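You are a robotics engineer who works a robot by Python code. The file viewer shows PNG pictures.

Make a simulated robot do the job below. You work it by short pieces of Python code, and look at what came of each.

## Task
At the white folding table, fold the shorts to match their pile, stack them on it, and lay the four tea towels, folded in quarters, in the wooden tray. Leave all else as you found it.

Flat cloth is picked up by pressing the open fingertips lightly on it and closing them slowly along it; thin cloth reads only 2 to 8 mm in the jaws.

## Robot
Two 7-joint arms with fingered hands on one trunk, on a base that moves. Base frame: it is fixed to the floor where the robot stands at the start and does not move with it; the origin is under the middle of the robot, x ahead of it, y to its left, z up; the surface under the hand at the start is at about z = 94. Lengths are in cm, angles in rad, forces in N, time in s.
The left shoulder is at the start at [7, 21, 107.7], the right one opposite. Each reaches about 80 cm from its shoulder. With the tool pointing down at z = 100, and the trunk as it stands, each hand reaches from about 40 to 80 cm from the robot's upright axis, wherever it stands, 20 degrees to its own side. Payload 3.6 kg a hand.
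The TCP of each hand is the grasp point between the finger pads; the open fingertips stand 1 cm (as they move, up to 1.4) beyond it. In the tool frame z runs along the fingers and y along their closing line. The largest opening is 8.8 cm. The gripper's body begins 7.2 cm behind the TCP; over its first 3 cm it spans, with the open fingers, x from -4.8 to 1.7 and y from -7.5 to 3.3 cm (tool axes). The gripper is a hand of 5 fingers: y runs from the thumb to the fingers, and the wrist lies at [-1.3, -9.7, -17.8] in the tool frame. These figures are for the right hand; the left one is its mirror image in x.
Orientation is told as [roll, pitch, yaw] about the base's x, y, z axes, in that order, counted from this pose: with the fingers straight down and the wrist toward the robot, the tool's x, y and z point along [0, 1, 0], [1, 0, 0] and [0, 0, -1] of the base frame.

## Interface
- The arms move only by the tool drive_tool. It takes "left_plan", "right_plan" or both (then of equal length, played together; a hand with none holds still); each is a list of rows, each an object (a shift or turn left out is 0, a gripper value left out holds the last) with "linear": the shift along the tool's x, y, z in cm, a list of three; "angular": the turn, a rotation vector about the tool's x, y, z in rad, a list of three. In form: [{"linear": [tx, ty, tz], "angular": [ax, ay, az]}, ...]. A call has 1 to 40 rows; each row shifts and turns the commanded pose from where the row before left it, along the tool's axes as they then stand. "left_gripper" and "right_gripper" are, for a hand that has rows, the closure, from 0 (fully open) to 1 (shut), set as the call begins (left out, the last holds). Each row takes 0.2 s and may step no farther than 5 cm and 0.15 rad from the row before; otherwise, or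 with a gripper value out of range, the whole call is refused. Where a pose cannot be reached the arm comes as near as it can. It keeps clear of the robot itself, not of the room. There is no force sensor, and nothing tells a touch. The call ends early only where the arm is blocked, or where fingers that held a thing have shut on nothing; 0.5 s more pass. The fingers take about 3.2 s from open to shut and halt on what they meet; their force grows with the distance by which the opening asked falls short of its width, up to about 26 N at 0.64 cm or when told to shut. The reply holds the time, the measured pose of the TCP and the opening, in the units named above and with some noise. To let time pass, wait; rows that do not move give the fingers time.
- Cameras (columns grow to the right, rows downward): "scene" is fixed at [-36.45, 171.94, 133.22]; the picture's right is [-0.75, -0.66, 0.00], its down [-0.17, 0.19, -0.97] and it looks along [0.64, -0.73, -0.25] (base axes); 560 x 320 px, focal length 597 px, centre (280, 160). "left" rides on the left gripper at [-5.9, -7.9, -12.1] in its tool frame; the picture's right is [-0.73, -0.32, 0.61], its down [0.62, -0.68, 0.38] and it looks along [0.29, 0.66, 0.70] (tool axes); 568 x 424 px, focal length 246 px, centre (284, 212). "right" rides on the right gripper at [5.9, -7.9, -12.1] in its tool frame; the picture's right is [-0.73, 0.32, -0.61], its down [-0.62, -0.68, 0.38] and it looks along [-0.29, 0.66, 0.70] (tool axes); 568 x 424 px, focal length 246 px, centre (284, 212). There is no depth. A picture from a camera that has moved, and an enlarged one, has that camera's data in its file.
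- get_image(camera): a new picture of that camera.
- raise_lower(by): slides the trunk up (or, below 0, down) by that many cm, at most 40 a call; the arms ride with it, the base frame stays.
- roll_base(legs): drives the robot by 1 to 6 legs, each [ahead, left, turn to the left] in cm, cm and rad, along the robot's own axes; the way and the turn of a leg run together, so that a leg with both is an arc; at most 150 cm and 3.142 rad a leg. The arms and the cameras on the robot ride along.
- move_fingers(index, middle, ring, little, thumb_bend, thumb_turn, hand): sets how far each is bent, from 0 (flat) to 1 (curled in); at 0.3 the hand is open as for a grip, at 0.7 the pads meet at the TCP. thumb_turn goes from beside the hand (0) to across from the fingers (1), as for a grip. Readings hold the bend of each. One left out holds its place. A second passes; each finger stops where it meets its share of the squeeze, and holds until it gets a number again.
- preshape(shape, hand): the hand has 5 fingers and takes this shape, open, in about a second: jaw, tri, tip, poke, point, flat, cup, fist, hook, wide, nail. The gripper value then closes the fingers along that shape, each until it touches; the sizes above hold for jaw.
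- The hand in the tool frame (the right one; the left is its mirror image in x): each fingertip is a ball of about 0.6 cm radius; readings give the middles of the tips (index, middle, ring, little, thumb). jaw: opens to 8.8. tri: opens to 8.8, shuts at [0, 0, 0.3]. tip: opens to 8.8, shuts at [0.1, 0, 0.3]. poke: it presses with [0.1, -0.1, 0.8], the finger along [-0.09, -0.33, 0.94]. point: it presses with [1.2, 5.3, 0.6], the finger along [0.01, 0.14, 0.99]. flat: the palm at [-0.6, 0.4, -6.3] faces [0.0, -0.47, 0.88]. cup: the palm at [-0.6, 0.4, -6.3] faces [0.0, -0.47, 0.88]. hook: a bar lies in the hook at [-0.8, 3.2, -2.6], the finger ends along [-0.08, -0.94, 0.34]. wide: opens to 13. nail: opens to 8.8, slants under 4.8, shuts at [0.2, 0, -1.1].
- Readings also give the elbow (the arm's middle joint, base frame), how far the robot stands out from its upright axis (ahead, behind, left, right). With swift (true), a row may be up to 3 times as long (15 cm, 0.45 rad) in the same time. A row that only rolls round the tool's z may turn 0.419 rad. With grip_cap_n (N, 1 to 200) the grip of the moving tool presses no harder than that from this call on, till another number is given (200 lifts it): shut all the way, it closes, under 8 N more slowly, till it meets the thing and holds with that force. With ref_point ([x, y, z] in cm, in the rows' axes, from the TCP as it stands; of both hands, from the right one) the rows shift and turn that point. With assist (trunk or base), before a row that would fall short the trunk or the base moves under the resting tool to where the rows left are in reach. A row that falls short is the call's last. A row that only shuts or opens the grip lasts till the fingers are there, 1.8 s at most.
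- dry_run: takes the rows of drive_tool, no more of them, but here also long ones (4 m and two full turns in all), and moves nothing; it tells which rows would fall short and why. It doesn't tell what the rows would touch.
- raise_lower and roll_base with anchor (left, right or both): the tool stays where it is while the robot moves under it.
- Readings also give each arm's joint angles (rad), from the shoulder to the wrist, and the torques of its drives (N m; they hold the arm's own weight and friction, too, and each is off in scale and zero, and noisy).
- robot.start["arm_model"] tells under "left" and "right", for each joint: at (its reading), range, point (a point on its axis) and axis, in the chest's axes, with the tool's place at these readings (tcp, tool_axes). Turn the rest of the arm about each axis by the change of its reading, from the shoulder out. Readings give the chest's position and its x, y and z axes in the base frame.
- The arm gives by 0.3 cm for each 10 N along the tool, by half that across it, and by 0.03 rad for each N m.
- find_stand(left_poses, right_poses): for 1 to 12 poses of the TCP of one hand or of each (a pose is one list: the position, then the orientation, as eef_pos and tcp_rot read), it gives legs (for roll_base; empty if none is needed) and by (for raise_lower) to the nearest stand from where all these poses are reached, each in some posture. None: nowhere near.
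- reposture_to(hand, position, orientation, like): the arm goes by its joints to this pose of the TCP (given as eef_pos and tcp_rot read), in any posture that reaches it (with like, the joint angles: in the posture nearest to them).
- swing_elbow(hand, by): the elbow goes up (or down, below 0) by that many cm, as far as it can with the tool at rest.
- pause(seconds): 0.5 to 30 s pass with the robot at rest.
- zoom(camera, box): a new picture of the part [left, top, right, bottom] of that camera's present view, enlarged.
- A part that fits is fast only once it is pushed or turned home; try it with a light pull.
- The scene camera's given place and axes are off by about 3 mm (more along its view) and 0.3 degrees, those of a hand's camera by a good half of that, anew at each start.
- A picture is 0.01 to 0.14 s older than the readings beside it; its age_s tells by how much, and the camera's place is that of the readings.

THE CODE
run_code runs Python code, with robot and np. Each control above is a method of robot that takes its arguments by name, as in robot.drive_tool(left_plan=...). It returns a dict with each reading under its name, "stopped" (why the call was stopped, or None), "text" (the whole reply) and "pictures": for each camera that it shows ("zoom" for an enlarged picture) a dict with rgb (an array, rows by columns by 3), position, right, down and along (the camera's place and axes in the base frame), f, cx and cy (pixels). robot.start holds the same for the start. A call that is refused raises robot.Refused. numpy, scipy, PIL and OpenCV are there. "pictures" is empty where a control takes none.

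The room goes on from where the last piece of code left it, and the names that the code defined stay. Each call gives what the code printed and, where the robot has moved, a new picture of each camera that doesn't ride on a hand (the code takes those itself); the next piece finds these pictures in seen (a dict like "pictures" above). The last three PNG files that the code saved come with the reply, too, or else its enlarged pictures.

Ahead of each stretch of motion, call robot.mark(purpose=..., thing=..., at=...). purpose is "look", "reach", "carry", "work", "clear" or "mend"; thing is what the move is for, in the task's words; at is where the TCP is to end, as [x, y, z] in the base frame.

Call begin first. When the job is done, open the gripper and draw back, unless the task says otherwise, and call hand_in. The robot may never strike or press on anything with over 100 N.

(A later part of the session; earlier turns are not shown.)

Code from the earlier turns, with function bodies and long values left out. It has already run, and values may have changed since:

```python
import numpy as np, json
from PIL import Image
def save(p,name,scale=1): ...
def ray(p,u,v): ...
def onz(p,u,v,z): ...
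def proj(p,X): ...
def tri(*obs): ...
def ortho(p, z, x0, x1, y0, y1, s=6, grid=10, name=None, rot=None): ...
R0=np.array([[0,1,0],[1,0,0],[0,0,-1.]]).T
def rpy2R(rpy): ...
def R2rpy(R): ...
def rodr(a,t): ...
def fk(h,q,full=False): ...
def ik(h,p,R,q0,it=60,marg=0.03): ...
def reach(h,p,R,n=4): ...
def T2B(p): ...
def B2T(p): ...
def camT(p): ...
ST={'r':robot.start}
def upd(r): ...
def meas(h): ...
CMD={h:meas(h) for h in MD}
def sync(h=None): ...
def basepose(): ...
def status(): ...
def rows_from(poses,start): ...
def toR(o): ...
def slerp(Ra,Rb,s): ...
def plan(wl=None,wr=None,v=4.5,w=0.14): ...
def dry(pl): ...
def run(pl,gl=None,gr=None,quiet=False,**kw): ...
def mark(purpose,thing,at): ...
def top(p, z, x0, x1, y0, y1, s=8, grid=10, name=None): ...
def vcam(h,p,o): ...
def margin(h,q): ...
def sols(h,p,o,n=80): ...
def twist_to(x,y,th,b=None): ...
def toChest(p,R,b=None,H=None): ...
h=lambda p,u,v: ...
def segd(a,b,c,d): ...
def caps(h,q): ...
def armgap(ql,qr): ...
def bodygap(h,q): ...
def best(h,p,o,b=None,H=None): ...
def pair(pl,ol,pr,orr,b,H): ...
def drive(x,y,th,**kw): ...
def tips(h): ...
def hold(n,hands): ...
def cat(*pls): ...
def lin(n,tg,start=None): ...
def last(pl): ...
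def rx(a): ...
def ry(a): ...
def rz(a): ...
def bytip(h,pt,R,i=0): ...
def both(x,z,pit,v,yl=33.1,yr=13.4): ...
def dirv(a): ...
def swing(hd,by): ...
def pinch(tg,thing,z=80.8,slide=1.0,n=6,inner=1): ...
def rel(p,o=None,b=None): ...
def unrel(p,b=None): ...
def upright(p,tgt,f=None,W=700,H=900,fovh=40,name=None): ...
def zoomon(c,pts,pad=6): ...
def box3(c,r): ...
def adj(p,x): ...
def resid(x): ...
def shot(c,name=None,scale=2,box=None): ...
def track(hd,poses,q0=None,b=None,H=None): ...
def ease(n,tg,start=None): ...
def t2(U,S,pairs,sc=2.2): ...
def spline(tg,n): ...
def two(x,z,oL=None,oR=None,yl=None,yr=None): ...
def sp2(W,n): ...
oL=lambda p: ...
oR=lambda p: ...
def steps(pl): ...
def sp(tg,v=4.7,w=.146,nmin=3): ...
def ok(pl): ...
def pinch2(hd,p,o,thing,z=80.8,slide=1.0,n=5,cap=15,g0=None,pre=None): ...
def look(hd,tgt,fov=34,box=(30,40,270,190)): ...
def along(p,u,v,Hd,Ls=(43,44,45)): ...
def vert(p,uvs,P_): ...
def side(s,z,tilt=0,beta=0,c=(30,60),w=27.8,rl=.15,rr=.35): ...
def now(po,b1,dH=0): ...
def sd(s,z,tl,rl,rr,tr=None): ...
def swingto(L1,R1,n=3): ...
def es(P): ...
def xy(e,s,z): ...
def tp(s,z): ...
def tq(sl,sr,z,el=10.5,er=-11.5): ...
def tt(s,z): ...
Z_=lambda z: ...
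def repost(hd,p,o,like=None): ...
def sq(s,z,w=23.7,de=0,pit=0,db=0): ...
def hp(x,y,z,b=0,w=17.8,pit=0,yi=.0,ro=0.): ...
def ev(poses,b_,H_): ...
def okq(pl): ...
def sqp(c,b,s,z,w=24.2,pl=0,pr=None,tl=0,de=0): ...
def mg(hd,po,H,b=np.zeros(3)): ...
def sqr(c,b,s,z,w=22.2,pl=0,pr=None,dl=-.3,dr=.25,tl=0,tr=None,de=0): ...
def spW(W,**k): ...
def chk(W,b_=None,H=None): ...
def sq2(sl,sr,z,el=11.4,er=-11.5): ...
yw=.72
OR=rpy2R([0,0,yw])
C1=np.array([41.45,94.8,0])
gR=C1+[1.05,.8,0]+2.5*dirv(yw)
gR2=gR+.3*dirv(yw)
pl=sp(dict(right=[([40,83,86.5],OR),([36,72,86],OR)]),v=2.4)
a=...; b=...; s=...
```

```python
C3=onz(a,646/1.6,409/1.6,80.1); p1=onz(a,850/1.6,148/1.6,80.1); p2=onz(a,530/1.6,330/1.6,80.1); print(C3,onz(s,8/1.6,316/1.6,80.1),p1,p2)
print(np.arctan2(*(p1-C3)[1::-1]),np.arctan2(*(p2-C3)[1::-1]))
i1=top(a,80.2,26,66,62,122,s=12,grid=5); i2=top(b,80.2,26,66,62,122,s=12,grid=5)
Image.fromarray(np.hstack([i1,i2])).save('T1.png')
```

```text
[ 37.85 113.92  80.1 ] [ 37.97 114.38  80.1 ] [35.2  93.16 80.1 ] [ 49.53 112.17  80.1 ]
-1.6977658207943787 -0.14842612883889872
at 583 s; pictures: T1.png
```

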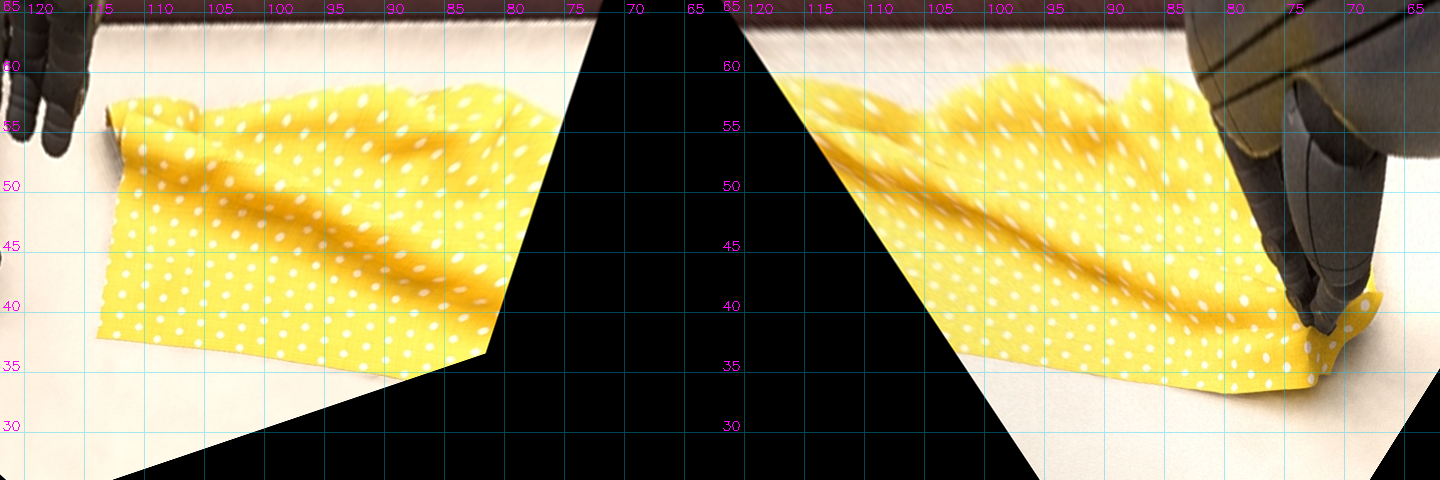

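```python
C3=np.array([37.87,114.0,0]); uY,vY=dirv(-.14),dirv(-1.71); ywL=-.86; OL=rpy2R([0,0,ywL])
gL=C3+1.15*uY+1.15*vY+2.5*dirv(ywL); print(gL)
a=sp(dict(left=[(gL+[-.3,2,88.5],slerp(CMD['left'][1],OL,.7)),(gL+Z_(82.2),OL)]),v=3); a=cat(a,lin(2,dict(left=(gL+Z_(80.8),OL)),last(a)))
if okq(a):
    mark('reach','yellow tea towel',gL+Z_(80.8))
    if run(a,gl=.56):
        print([(round((t-C3)@uY,2),round((t-C3)@vY,2),round(t[2],2)) for t in tips('left')])
        a=shot('left','L1',1.6); s=shot('scene','S1',1.6,[30,135,120,195])
```

```text
[ 40.48 110.81   0.  ]
t 585.4 stopped None base [-20.16  91.44  -0.  ] H 121.18 out [66.0, 27.0, 45.0, 50.0]
  left [ 40.52 110.84  81.05] [-0.   -0.   -0.86] w 3.95 err [0.04 0.03 0.25] q [ 1.25  0.69 -1.78  1.16  1.93 -0.5  -0.65] elb [ 11.08 129.28 112.5 ]
  right [35.96 72.   86.03] [0.01 0.   0.72] w 0.0 err [-0.04  0.    0.03] q [ 1.34  0.87 -1.79  1.58  1.36 -0.53  0.07] elb [  7.89  48.32 115.5 ]
[(np.float64(4.62), np.float64(4.75), np.float64(80.66)), (np.float64(5.61), np.float64(3.69), np.float64(80.73)), (np.float64(6.6), np.float64(2.72), np.float64(80.94)), (np.float64(7.46), np.float64(1.94), np.float64(82.05)), (np.float64(1.12), np.float64(1.02), np.float64(80.83))]
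at 585 s; pictures: scene, L1.png, S1.png
```

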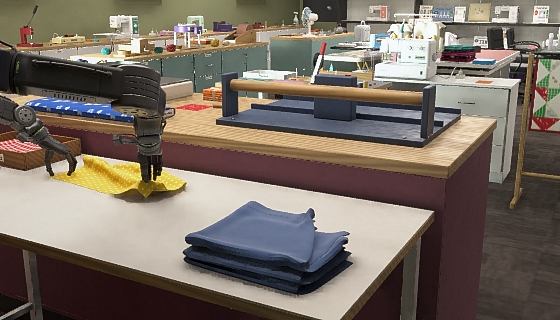

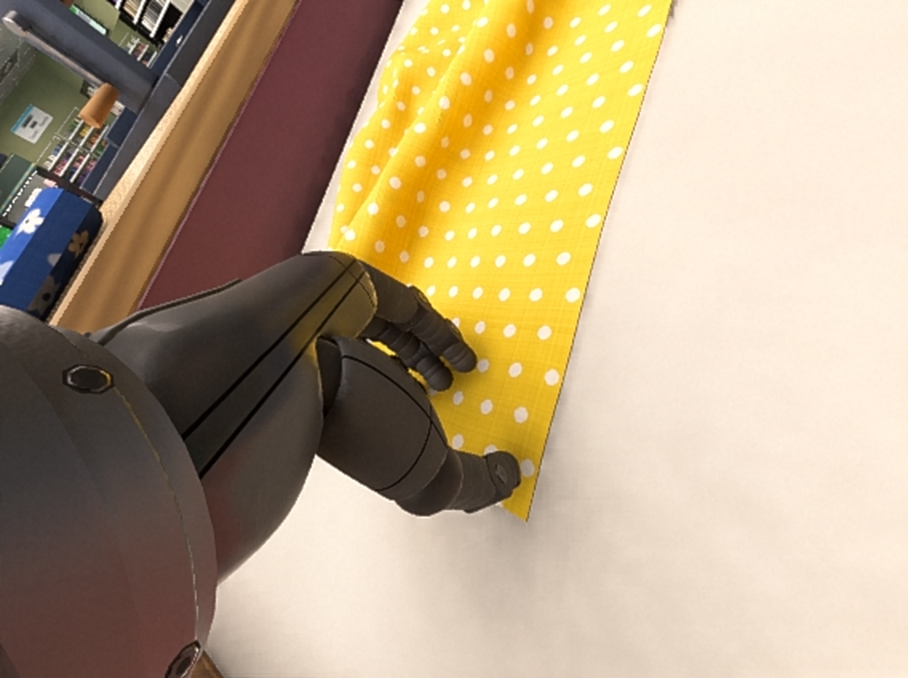

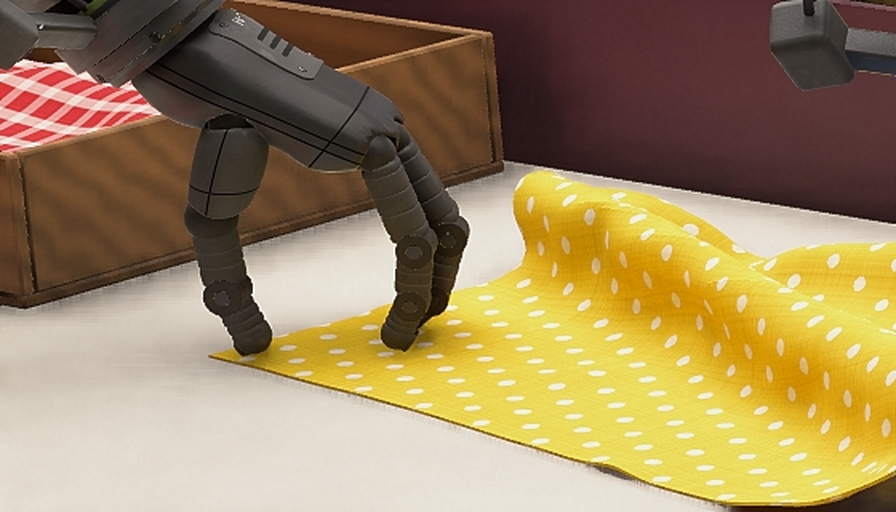

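```python
gL2=gL+.3*dirv(ywL); pR=CMD['right'][0]+[0.2,1.6,-1]
a=lin(8,dict(left=(gL2+Z_(80.8),None),right=(pR,None))); a=cat(a,lin(3,dict(left=(None,None),right=(None,None)),last(a)))
mark('work','yellow tea towel',gL2+Z_(80.8))
if run(a,gl=1,grip_cap_n=200,quiet=True):
    print(ST['r']['left_fingertips'])
    mark('carry','yellow tea towel',gL2+Z_(88))
    run(ease(4,dict(left=(gL2+[-.5,0,87.5],None),right=([36.3,72.5,87.5],None))))
    a=shot('left','L1',1.6); b=shot('right','R1',1.6); s=shot('scene','S1',1.6,[30,115,208,215])
```

```text
[[-0.54, -0.18, 0.26], [0.95, 0.41, 0.38], [2.31, -0.18, 0.01], [3.58, 0.09, -0.99], [0.07, 0.08, 0.06]]
t 590.2 stopped None base [-20.16  91.44  -0.  ] H 121.2 out [65.0, 27.0, 48.0, 50.0]
  left [ 40.16 110.67  87.45] [ 0.   -0.   -0.86] w 0.0 err [-0.01  0.09 -0.05] q [ 1.42  0.78 -1.85  1.34  1.85 -0.56 -0.47] elb [ 10.52 131.45 116.8 ]
  right [36.33 72.48 87.47] [0.01 0.   0.72] w 0.0 err [ 0.03 -0.02 -0.03] q [ 1.35  0.87 -1.77  1.6   1.36 -0.57  0.08] elb [  7.99  48.3  115.9 ]
at 590 s; pictures: scene, L1.png, R1.png, S1.png
```

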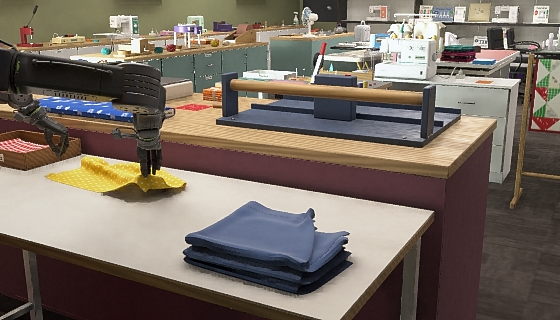

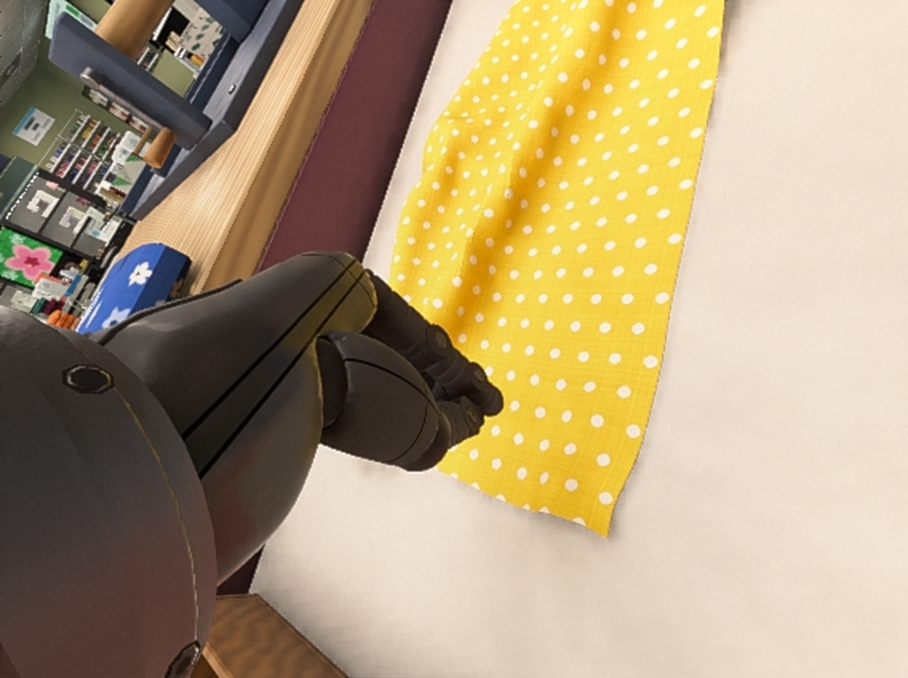

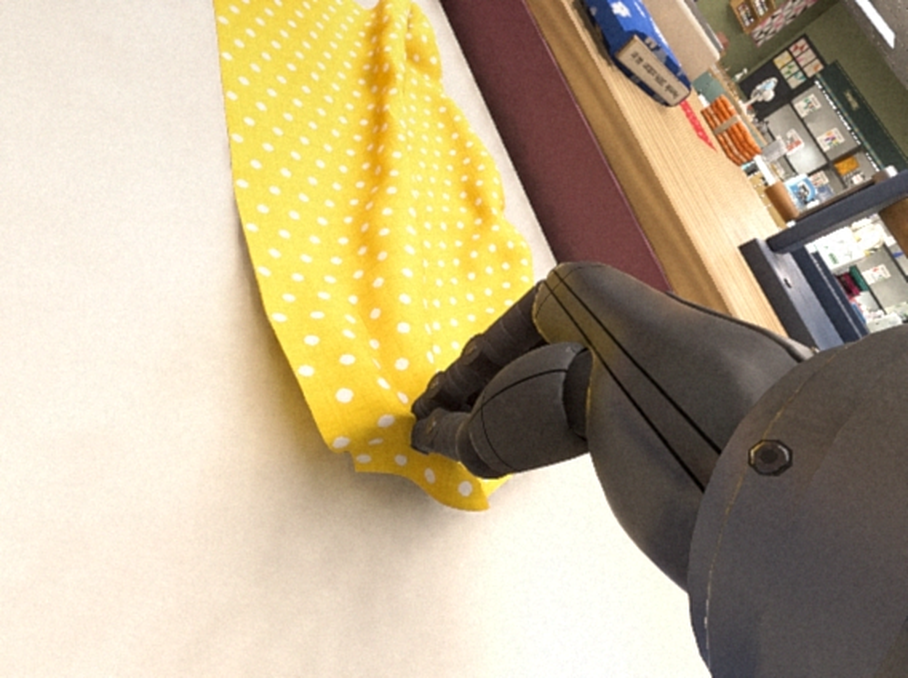

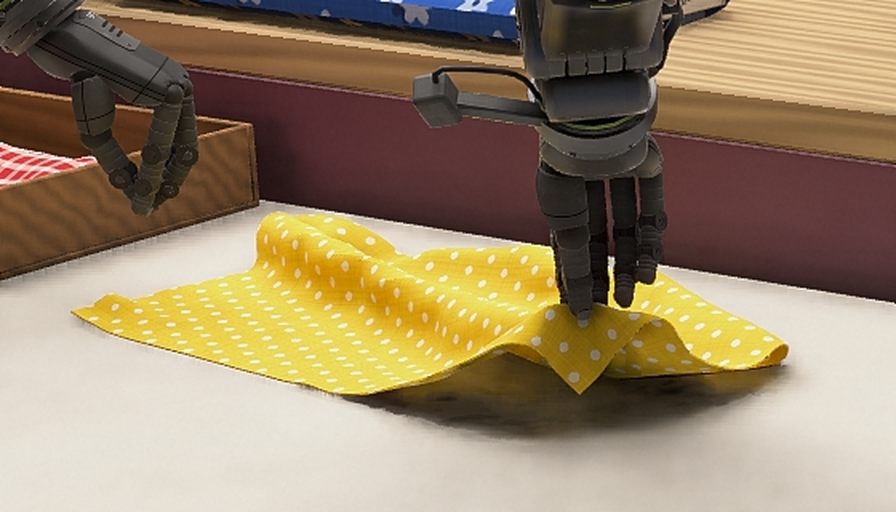

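```python
C3=onz(a,608/1.6,539/1.6,80.1); p1=onz(a,690/1.6,205/1.6,80.1); p2=onz(a,445/1.6,470/1.6,80.1); print(C3,onz(s,71/1.6,313/1.6,80.1),p1,p2)
print(np.arctan2(*(p1-C3)[1::-1]),np.arctan2(*(p2-C3)[1::-1]))
top(a,80.15,32,50,102,120,s=40,grid=2,name='T1'); s2=shot('scene','S1',1.6,[35,160,85,190])
```

```text
[ 36.8  114.04  80.1 ] [ 37.84 115.56  80.1 ] [34.39 96.9  80.1 ] [ 46.74 112.94  80.1 ]
-1.7108578892597288 -0.11044489513246152
at 590 s; pictures: T1.png, S1.png
```

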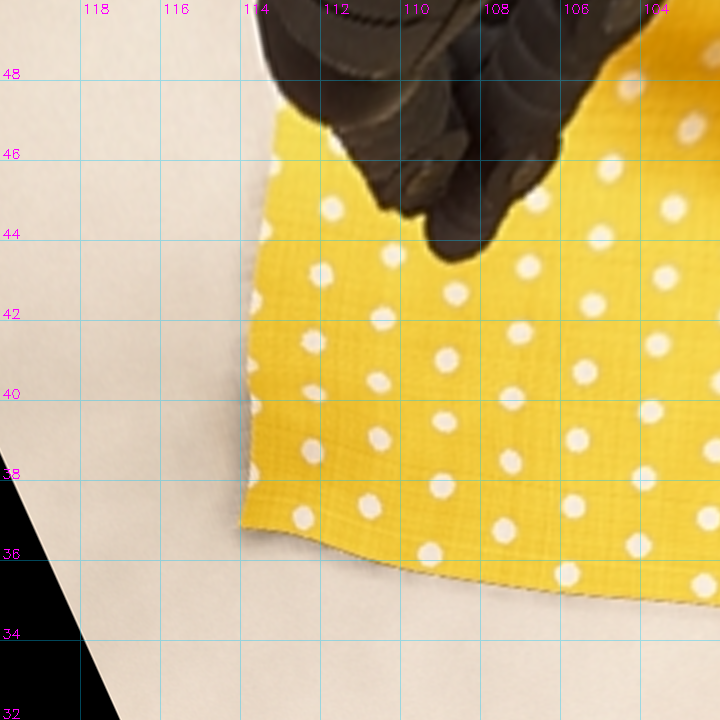

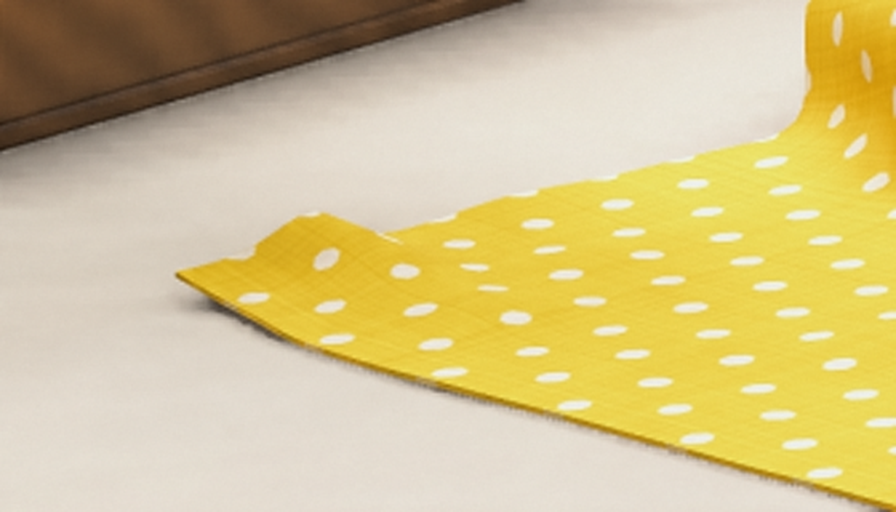

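```python
C3=np.array([36.6,114.15,0]); OL=rz(ywL)@ry(-.025)@R0
gL=C3+1.45*uY+1.4*vY+2.7*dirv(ywL); print(gL)
a=ease(7,dict(left=(gL+Z_(82.2),OL))); a=cat(a,lin(1,dict(left=(None,None)),last(a))); a=cat(a,lin(2,dict(left=(gL+Z_(80.68),OL)),last(a)))
mark('mend','yellow tea towel',gL+Z_(80.7))
if run(a,gl=.52):
    print([(round(float((t-C3)@uY),2),round(float((t-C3)@vY),2),round(float(t[2]),2)) for t in tips('left')])
    a=shot('left','L1',1.6); s=shot('scene','S1',1.6,[35,160,85,190])
```

```text
[ 39.6  110.52   0.  ]
t 593.0 stopped None base [-20.16  91.44  -0.  ] H 121.22 out [66.0, 27.0, 46.0, 50.0]
  left [ 39.62 110.59  81.1 ] [ 0.   -0.02 -0.86] w 4.23 err [0.02 0.08 0.42] q [ 1.24  0.72 -1.78  1.22  1.88 -0.48 -0.61] elb [ 10.42 130.04 112.6 ]
  right [36.25 72.44 87.5 ] [0.01 0.   0.72] w 0.0 err [-0.05 -0.06  0.  ] q [ 1.35  0.87 -1.77  1.59  1.36 -0.57  0.08] elb [  8.11  48.38 115.9 ]
[(5.25, 5.38, 80.81), (6.17, 4.12, 80.77), (7.04, 3.08, 81.22), (8.02, 2.26, 82.13), (1.3, 1.19, 80.76)]
at 593 s; pictures: scene, L1.png, S1.png
```

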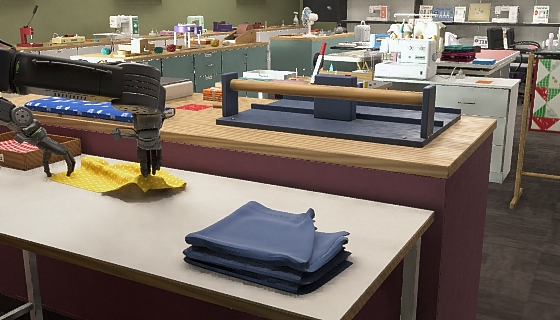

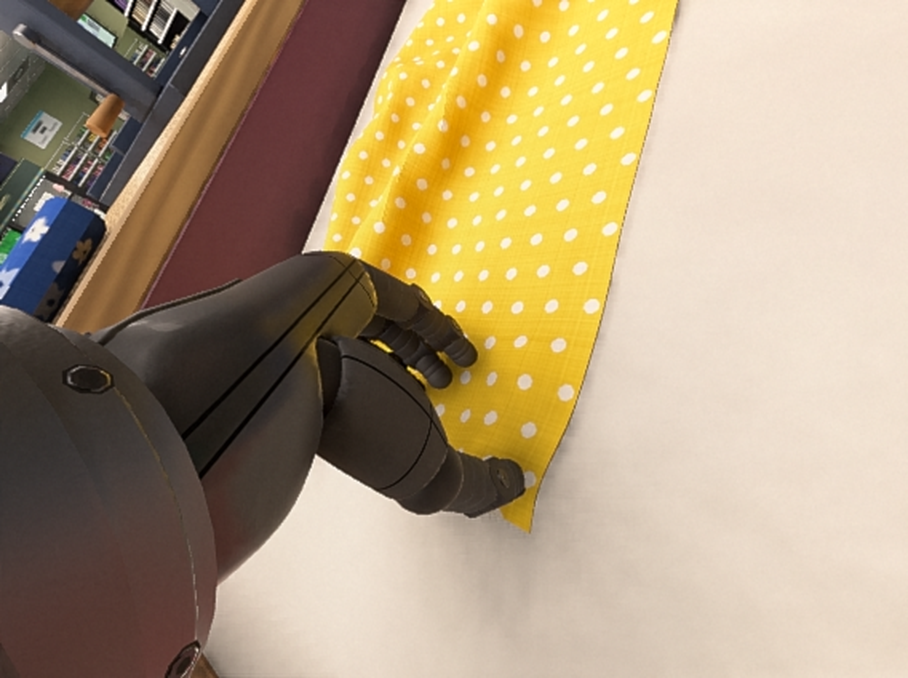

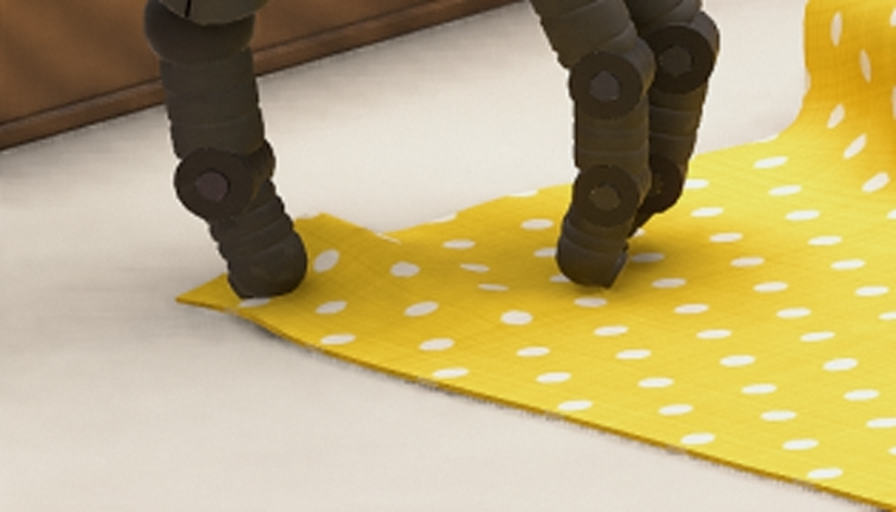

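```python
gL2=gL+.7*dirv(ywL)
a=lin(8,dict(left=(gL2+Z_(80.68),None))); a=cat(a,lin(3,dict(left=(None,None)),last(a)))
if run(a,gl=1,grip_cap_n=200,quiet=True):
    print(ST['r']['left_fingertips'])
    a=shot('left','L1',1.6); s=shot('scene','S1',1.6,[35,160,85,190])
```

```text
[[-0.54, -0.28, 0.21], [0.93, -0.56, 0.13], [2.25, -0.1, 0.0], [3.6, 0.03, -0.95], [0.05, -1.22, 0.11]]
at 597 s; pictures: scene, L1.png, S1.png
```

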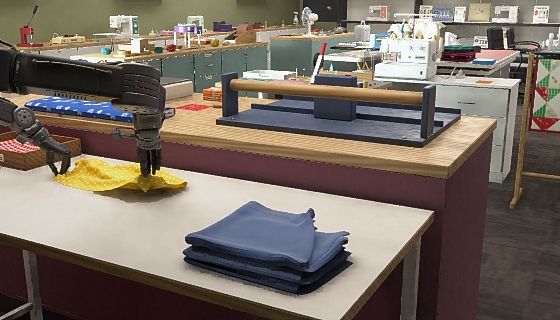

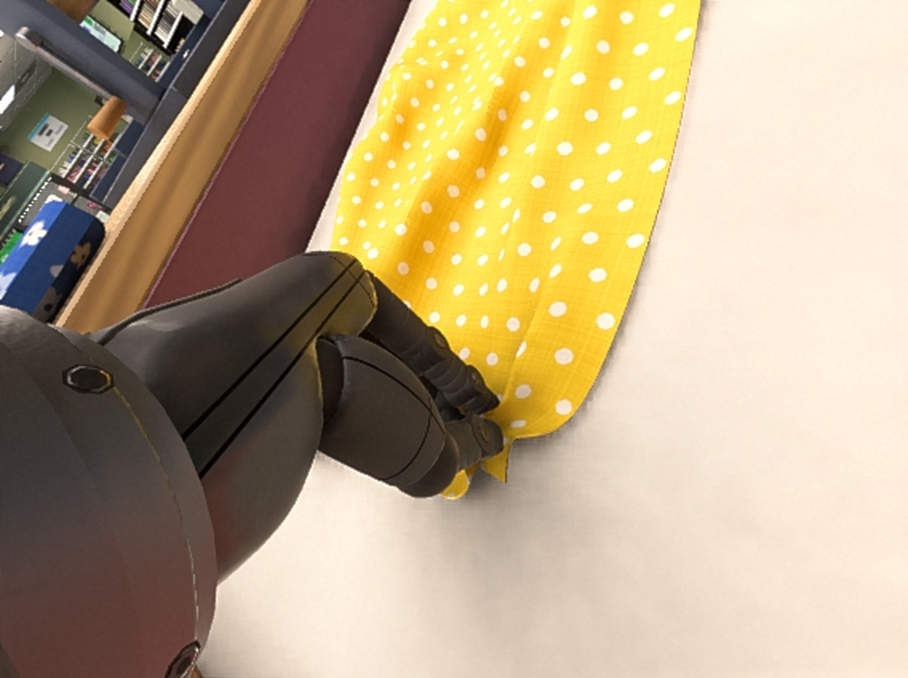

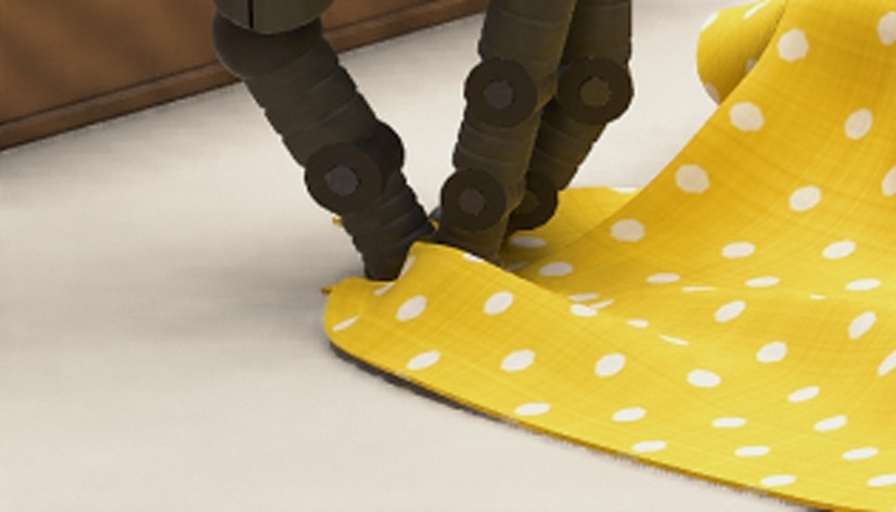

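```python
def lg(x,z,w=38.4,pit=0,yc=91.5,b=0,dl=-.72,dr=.72,dx=0):
    ey=dirv(b+np.pi/2); m=np.array([x,yc,z],float)
    return (m+ey*w/2,rz(b)@ry(pit)@rz(dl)@R0),(m-ey*w/2,rz(b)@ry(pit)@rz(dr)@R0)
W=[lg(36,98,38,-.08,b=-.05),lg(31,113.5,38.4,-.2)]
chk(W+[lg(28,106,pit=-.2),lg(48,91,pit=-.1),lg(31,82)])
a=ease(4,dict(left=(gL2+[-.5,0.2,87.5],None),right=(None,None)))
mark('carry','yellow tea towel',W[-1][0][0]); run(a,quiet=True)
a=shot('left','L1',1.6); s=shot('scene','S1',1.6,[30,115,208,215])
```

```text
[0.62, 0.57, 0.45, 0.45, 0.29, 0.29, 0.76, 0.76, 0.8, 0.81] [30.3, 30.7, 30.7, 30.7, 30.7]
at 599 s; pictures: scene, L1.png, S1.png
```

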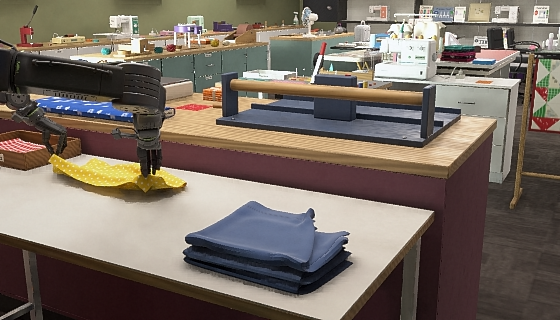

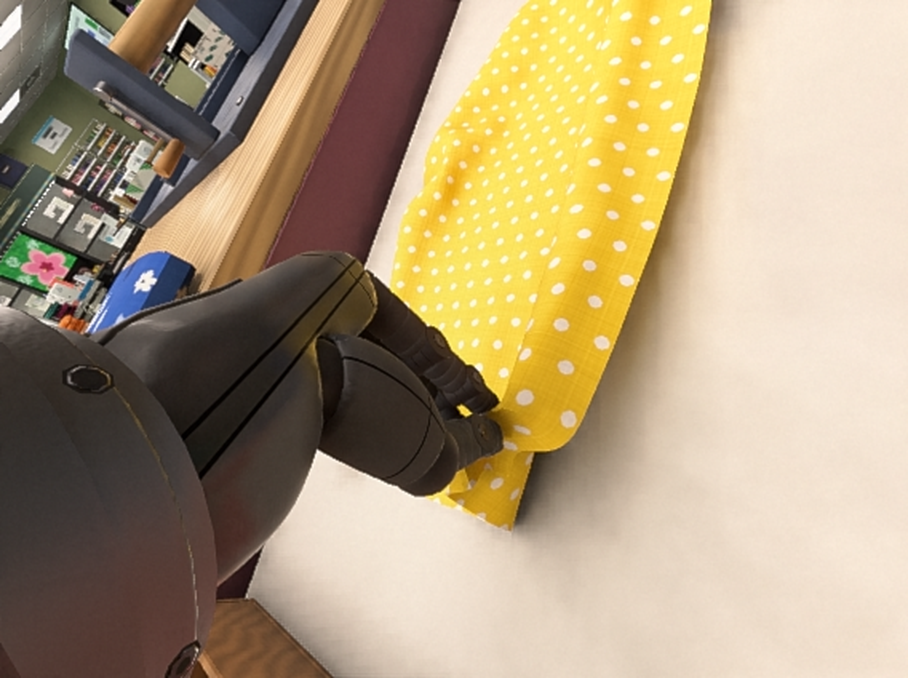

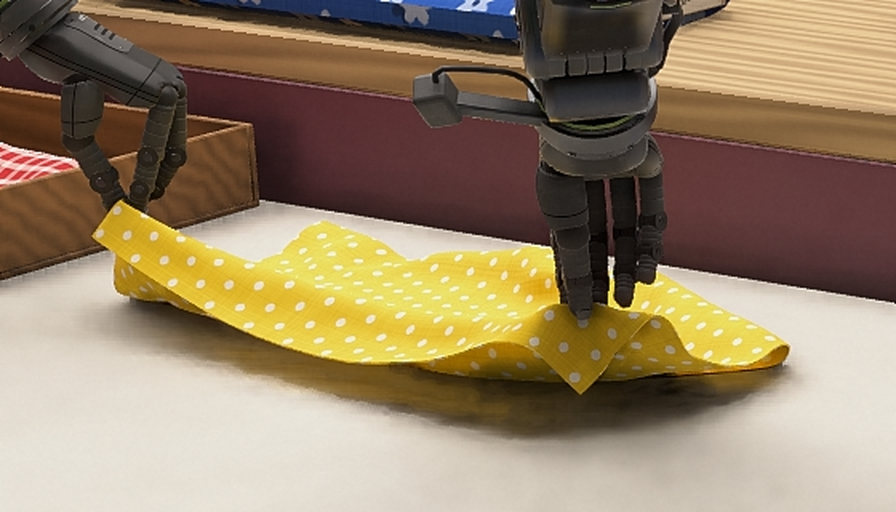

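```python
W=[lg(37,99,38.6,-.08,b=-.05),lg(31,113.5,39.2,-.2)]
pl=spW(W,v=3.4)
if okq(pl):
    run(pl); robot.pause(seconds=.6)
    a=shot('left','L1',1.6); b=shot('right','R1',1.6); s=shot('scene','S1',1.6,[0,40,240,215])
```

```text
t 601.5 stopped None base [-20.16  91.44  -0.  ] H 121.23 out [55.0, 27.0, 55.0, 54.0]
  left [ 31.   111.1  113.52] [ 0.14 -0.15 -0.73] w 0.0 err [-0.   -0.    0.02] q [ 2.02  1.18 -1.8   2.08  1.51 -0.89  0.23] elb [  0.45 139.25 126.79]
  right [ 31.11  71.92 113.45] [-0.13 -0.15  0.73] w 0.0 err [ 0.11  0.02 -0.05] q [ 1.82  1.15 -1.57  2.07  1.46 -0.96  0.24] elb [  1.46  43.17 125.  ]
at 603 s; pictures: scene, L1.png, R1.png, S1.png
```

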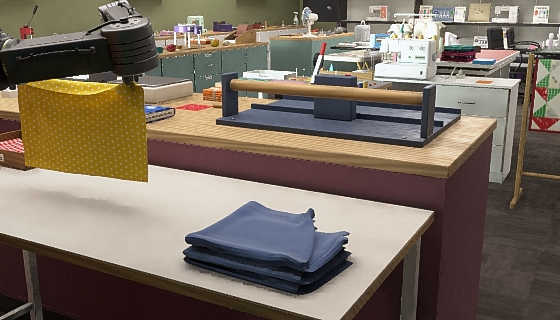

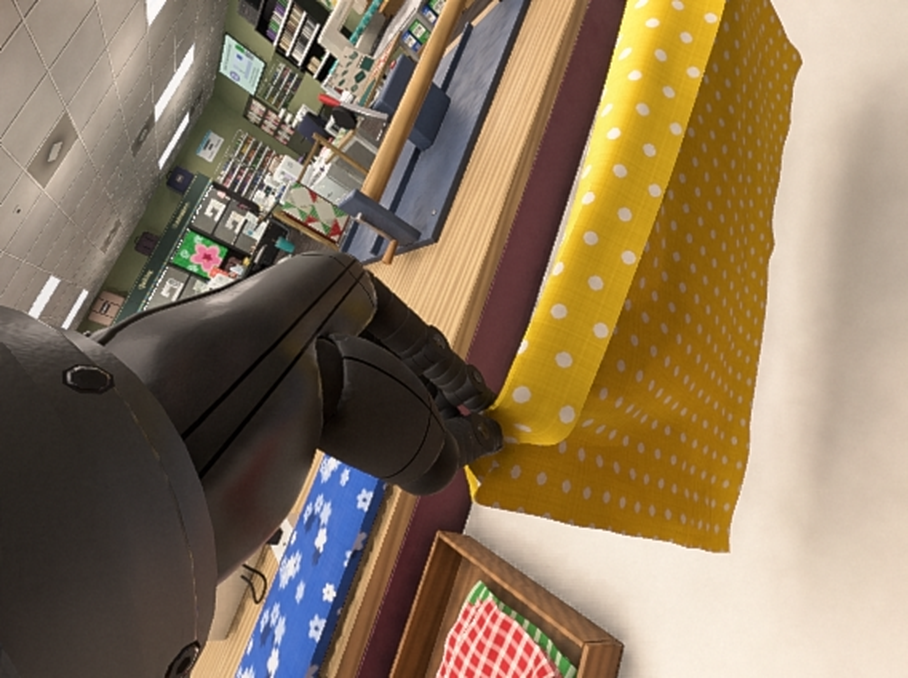

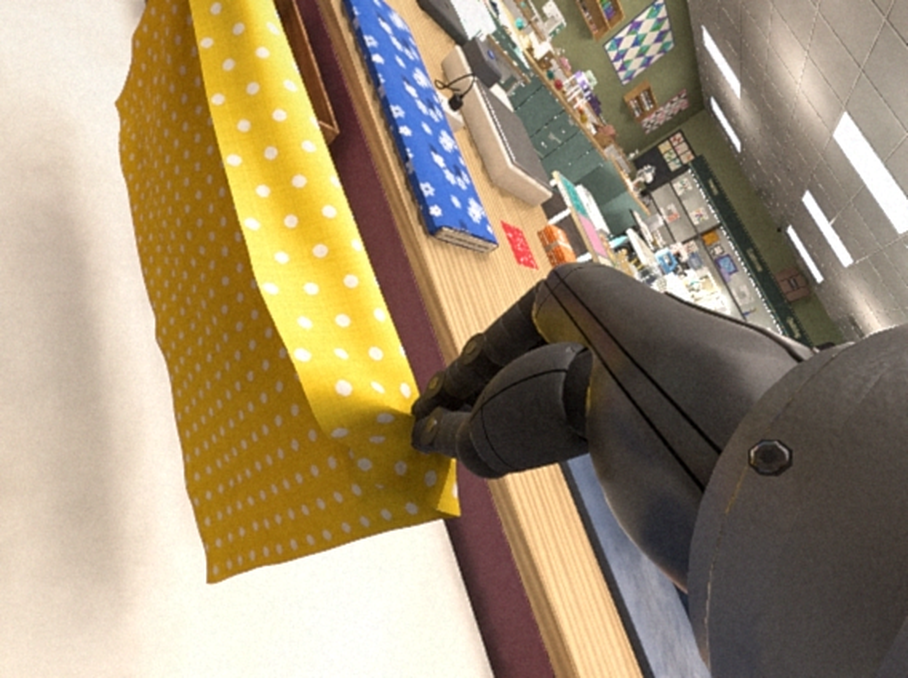

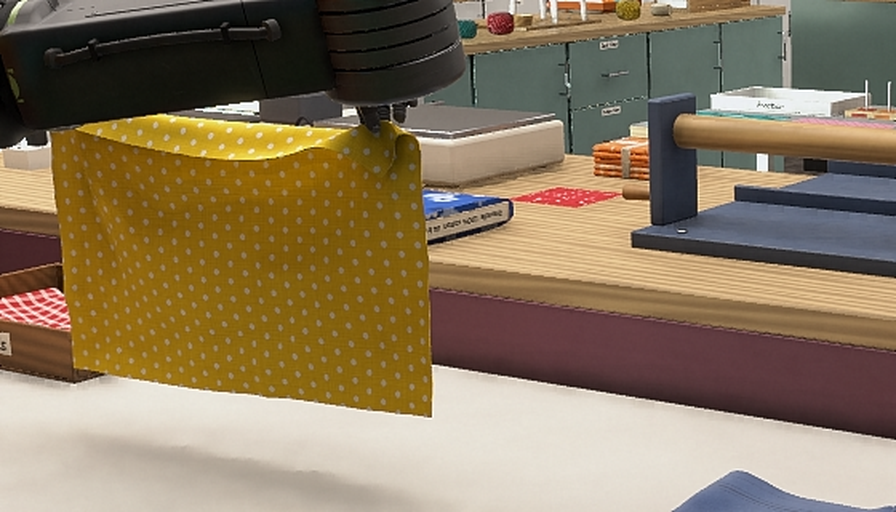

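```python
print(tri((a,729/1.6,552/1.6),(s,74/1.6,368/1.6)),tri((b,208/1.6,583/1.6),(s,432/1.6,417/1.6)))
print(tri((a,729/1.6,552/1.6),(b,116/1.6,103/1.6)),tri((b,208/1.6,583/1.6),(a,802/1.6,63/1.6)))
```

```text
(array([ 30.2 , 113.52,  85.74]), [0.22, 0.22]) (array([31.23, 67.1 , 86.94]), [0.15, 0.15])
(array([ 31.07, 113.4 ,  85.49]), [0.57, 0.57]) (array([31.1 , 67.06, 87.52]), [0.05, 0.05])
at 603 s; pictures: none, as the robot has not moved
```

```python
def lg2(x,z,pit=0,dz=.6,dxx=0,w=39.2,yc=91.5,b=0):
    L_,R_=lg(x,z,w,pit,yc,b); return (L_[0]+[dxx,0,dz],L_[1]),(R_[0]-[dxx,0,dz],R_[1])
W=[lg2(29,109.3,-.2),lg2(31,106.2,-.2),lg2(35.5,102.9,-.18),lg2(41,98.3,-.14),lg2(46,94,-.1),lg2(49.3,91.3,-.08)]
pl=spW(W,v=2.3)
if okq(pl):
    mark('work','yellow tea towel',W[-1][0][0]); run(pl)
    a=shot('left','L1',1.6); b=shot('right','R1',1.6); s=shot('scene','S1',1.6,[10,100,230,225])
```

```text
t 610.4 stopped None base [-20.16  91.44  -0.  ] H 121.26 out [74.0, 27.0, 42.0, 40.0]
  left [ 49.39 111.16  91.9 ] [ 0.06 -0.06 -0.72] w 0.0 err [0.09 0.06 0.  ] q [ 1.42  0.58 -1.72  0.96  1.9  -0.64 -0.53] elb [ 13.94 126.41 116.8 ]
  right [49.38 71.92 90.66] [-0.05 -0.06  0.72] w 0.0 err [ 0.08  0.02 -0.04] q [ 1.33  0.54 -1.57  0.92  1.76 -0.68 -0.51] elb [ 13.77  56.57 114.7 ]
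at 611 s; pictures: scene, L1.png, R1.png, S1.png
```

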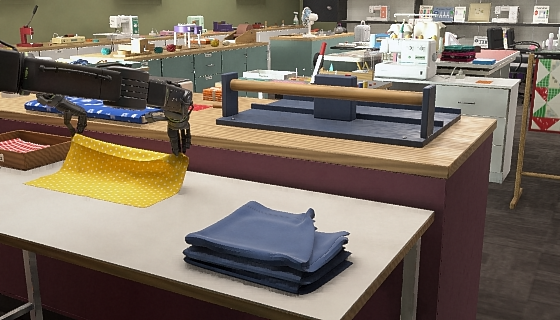

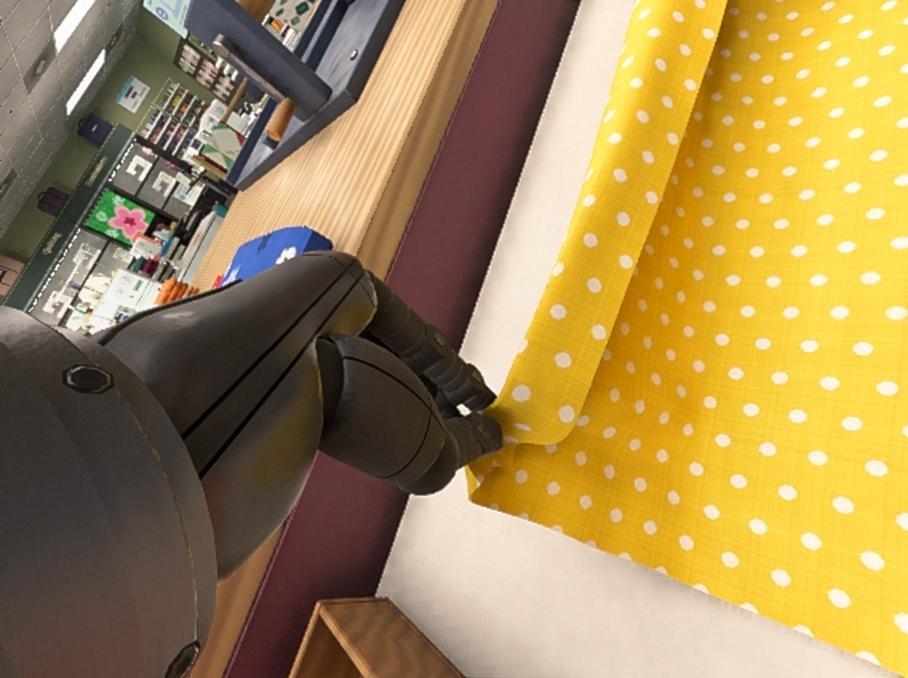

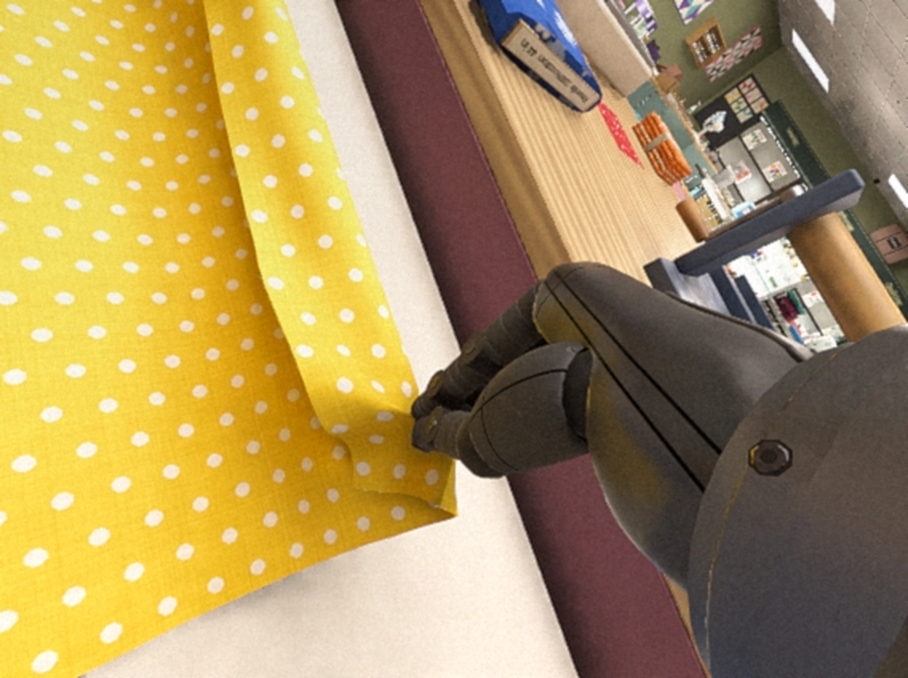

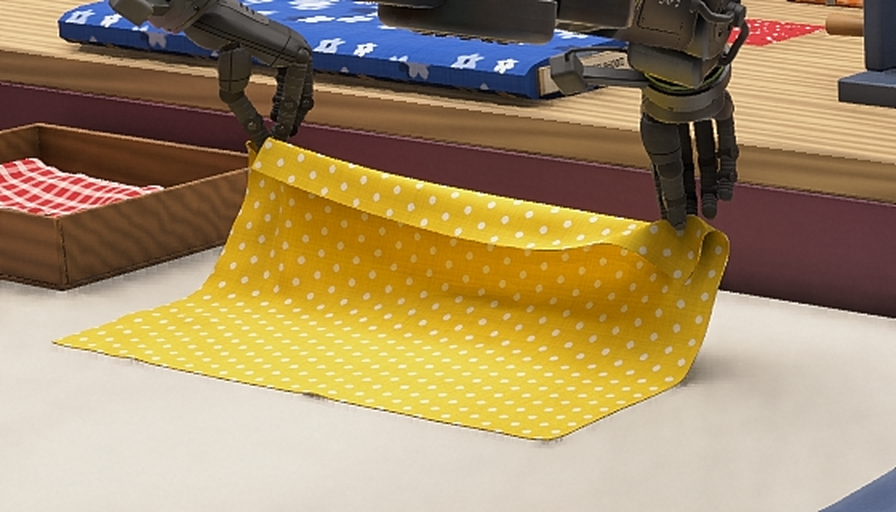

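```python
cl=onz(s,52/1.6,343/1.6,80.1); cr=onz(s,553/1.6,440/1.6,80.1); print(cl,cr,np.linalg.norm(cl-cr))
bY=float(np.arctan2(-(cl-cr)[0],(cl-cr)[1])); mY=(cl+cr)/2; print(bY,mY)
yc=float(np.clip(mY[1],90.3,92.3))
W=[lg2(45,90.8,-.08,.5,0,yc=91.3,b=bY/2),lg2(mY[0]+8.5,88.5,-.05,.3,-.2,yc=yc,b=bY),lg2(mY[0]+3.0,85.2,0,0,-.4,yc=yc,b=bY)]
pl=spW(W,v=2.0)
if okq(pl):
    mark('work','yellow tea towel',W[-1][0][0]); run(pl)
    a=shot('left','L1',1.6); b=shot('right','R1',1.6); s=shot('scene','S1',1.6,[10,120,200,225])
```

```text
[ 29.21 114.7   80.1 ] [30.2  67.56 80.1 ] 47.145612671420935
0.020825548292454525 [29.7  91.13 80.1 ]
t 614.5 stopped None base [-20.16  91.44  -0.  ] H 121.2 out [59.0, 27.0, 52.0, 51.0]
  left [ 31.99 110.83  85.22] [ 0.01 -0.01 -0.7 ] w 0.0 err [0.1  0.1  0.02] q [ 1.48  0.95 -2.04  1.77  1.1  -0.42  0.41] elb [  6.78 135.43 118.1 ]
  right [33.48 71.56 85.22] [0.   0.   0.74] w 0.0 err [-0.03  0.02  0.02] q [ 1.32  0.93 -1.81  1.67  1.28 -0.51  0.11] elb [  6.5   47.09 115.4 ]
at 615 s; pictures: scene, L1.png, R1.png, S1.png
```

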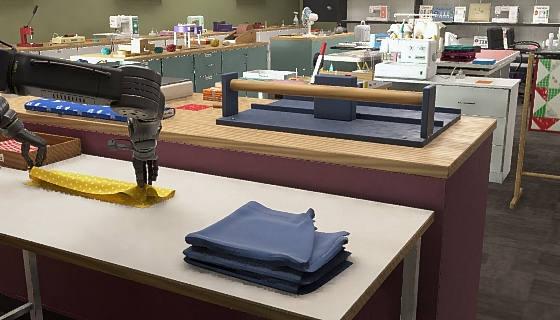

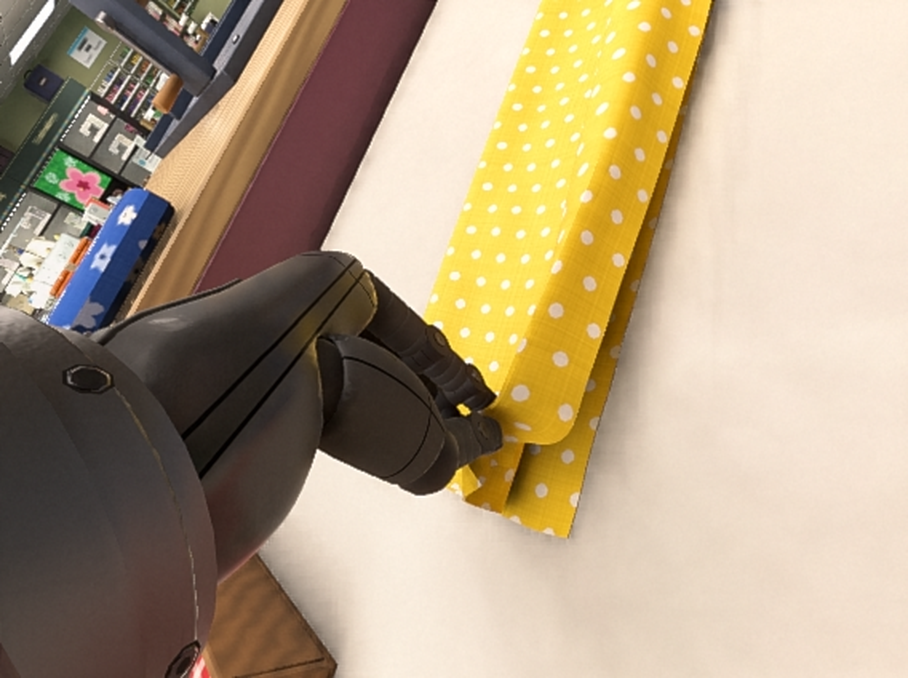

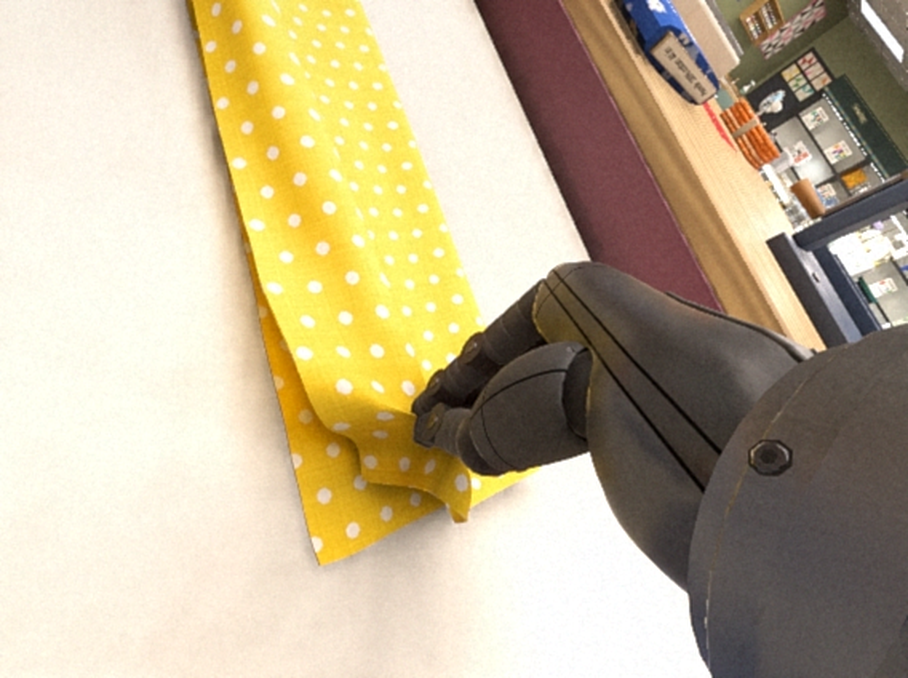

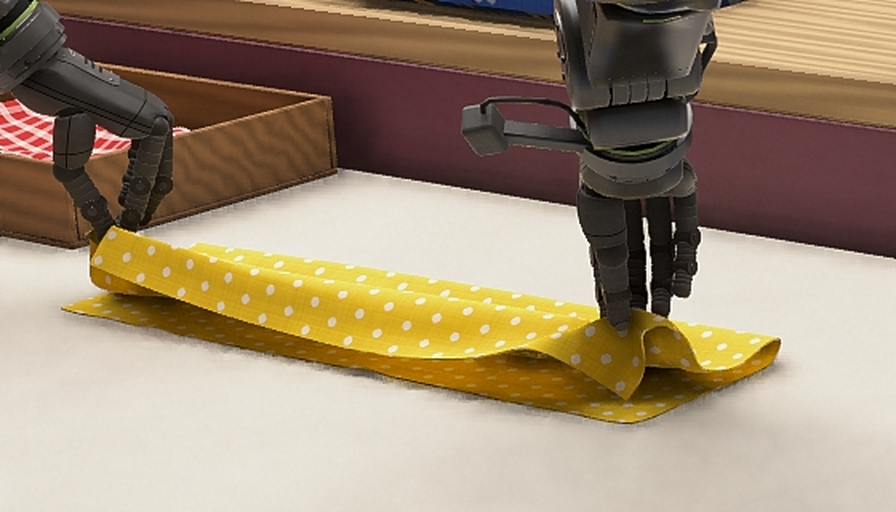

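```python
print('lower',onz(a,569/1.6,539/1.6,80.1),onz(b,320/1.6,566/1.6,80.1))
print('crease L',[onz(a,u/1.6,v/1.6,80.8).round(1) for u,v in ((425,315),(480,160),(540,5))],'R',[onz(b,u/1.6,v/1.6,80.8).round(1) for u,v in ((483,325),(420,160),(362,5))],onz(s,780/1.6,342/1.6,80.8))
print('top tip R',tri((b,362/1.6,480/1.6),(s,627/1.6,400/1.6)))
print('belly L',tri((a,503/1.6,512/1.6),(s,93/1.6,280/1.6)))
for z in (82,83,84): print(z,[onz(a,u/1.6,v/1.6,z).round(1) for u,v in ((575,420),(640,230),(700,40))],[onz(s,u/1.6,v/1.6,z).round(1) for u,v in ((100,265),(250,325),(400,358))])
s2=shot('scene','S1',1.6,[15,155,75,195]); a2=shot('left','L1',1.6,[250,230,390,350])
```

```text
lower [ 28.92 114.06  80.1 ] [29.52 67.65 80.1 ]
crease L [array([ 42. , 105.3,  80.8]), array([42.8, 92.5, 80.8]), array([43.2, 76.6, 80.8])] R [array([42.6, 76.8, 80.8]), array([42.3, 90. , 80.8]), array([ 42.1, 105.4,  80.8])] [43.91 68.45 80.8 ]
top tip R (array([31.97, 70.13, 80.43]), [0.05, 0.05])
belly L (array([ 31.36, 114.07,  81.58]), [0.04, 0.04])
82 [array([ 29.2, 109.5,  82. ]), array([ 28.9, 100.6,  82. ]), array([28.7, 89.7, 82. ])] [array([ 33. , 115.3,  82. ]), array([28.5, 96.5, 82. ]), array([28.1, 83.7, 82. ])]
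83 [array([ 28.8, 109.7,  83. ]), array([ 28.4, 101.4,  83. ]), array([28.3, 91.1, 83. ])] [array([ 30.7, 112.4,  83. ]), array([26.3, 93.9, 83. ]), array([25.9, 81.4, 83. ])]
84 [array([ 28.3, 109.8,  84. ]), array([ 28. , 102.1,  84. ]), array([27.8, 92.6, 84. ])] [array([ 28.5, 109.4,  84. ]), array([24.1, 91.3, 84. ]), array([23.7, 79. , 84. ])]
at 615 s; pictures: S1.png, L1.png
```

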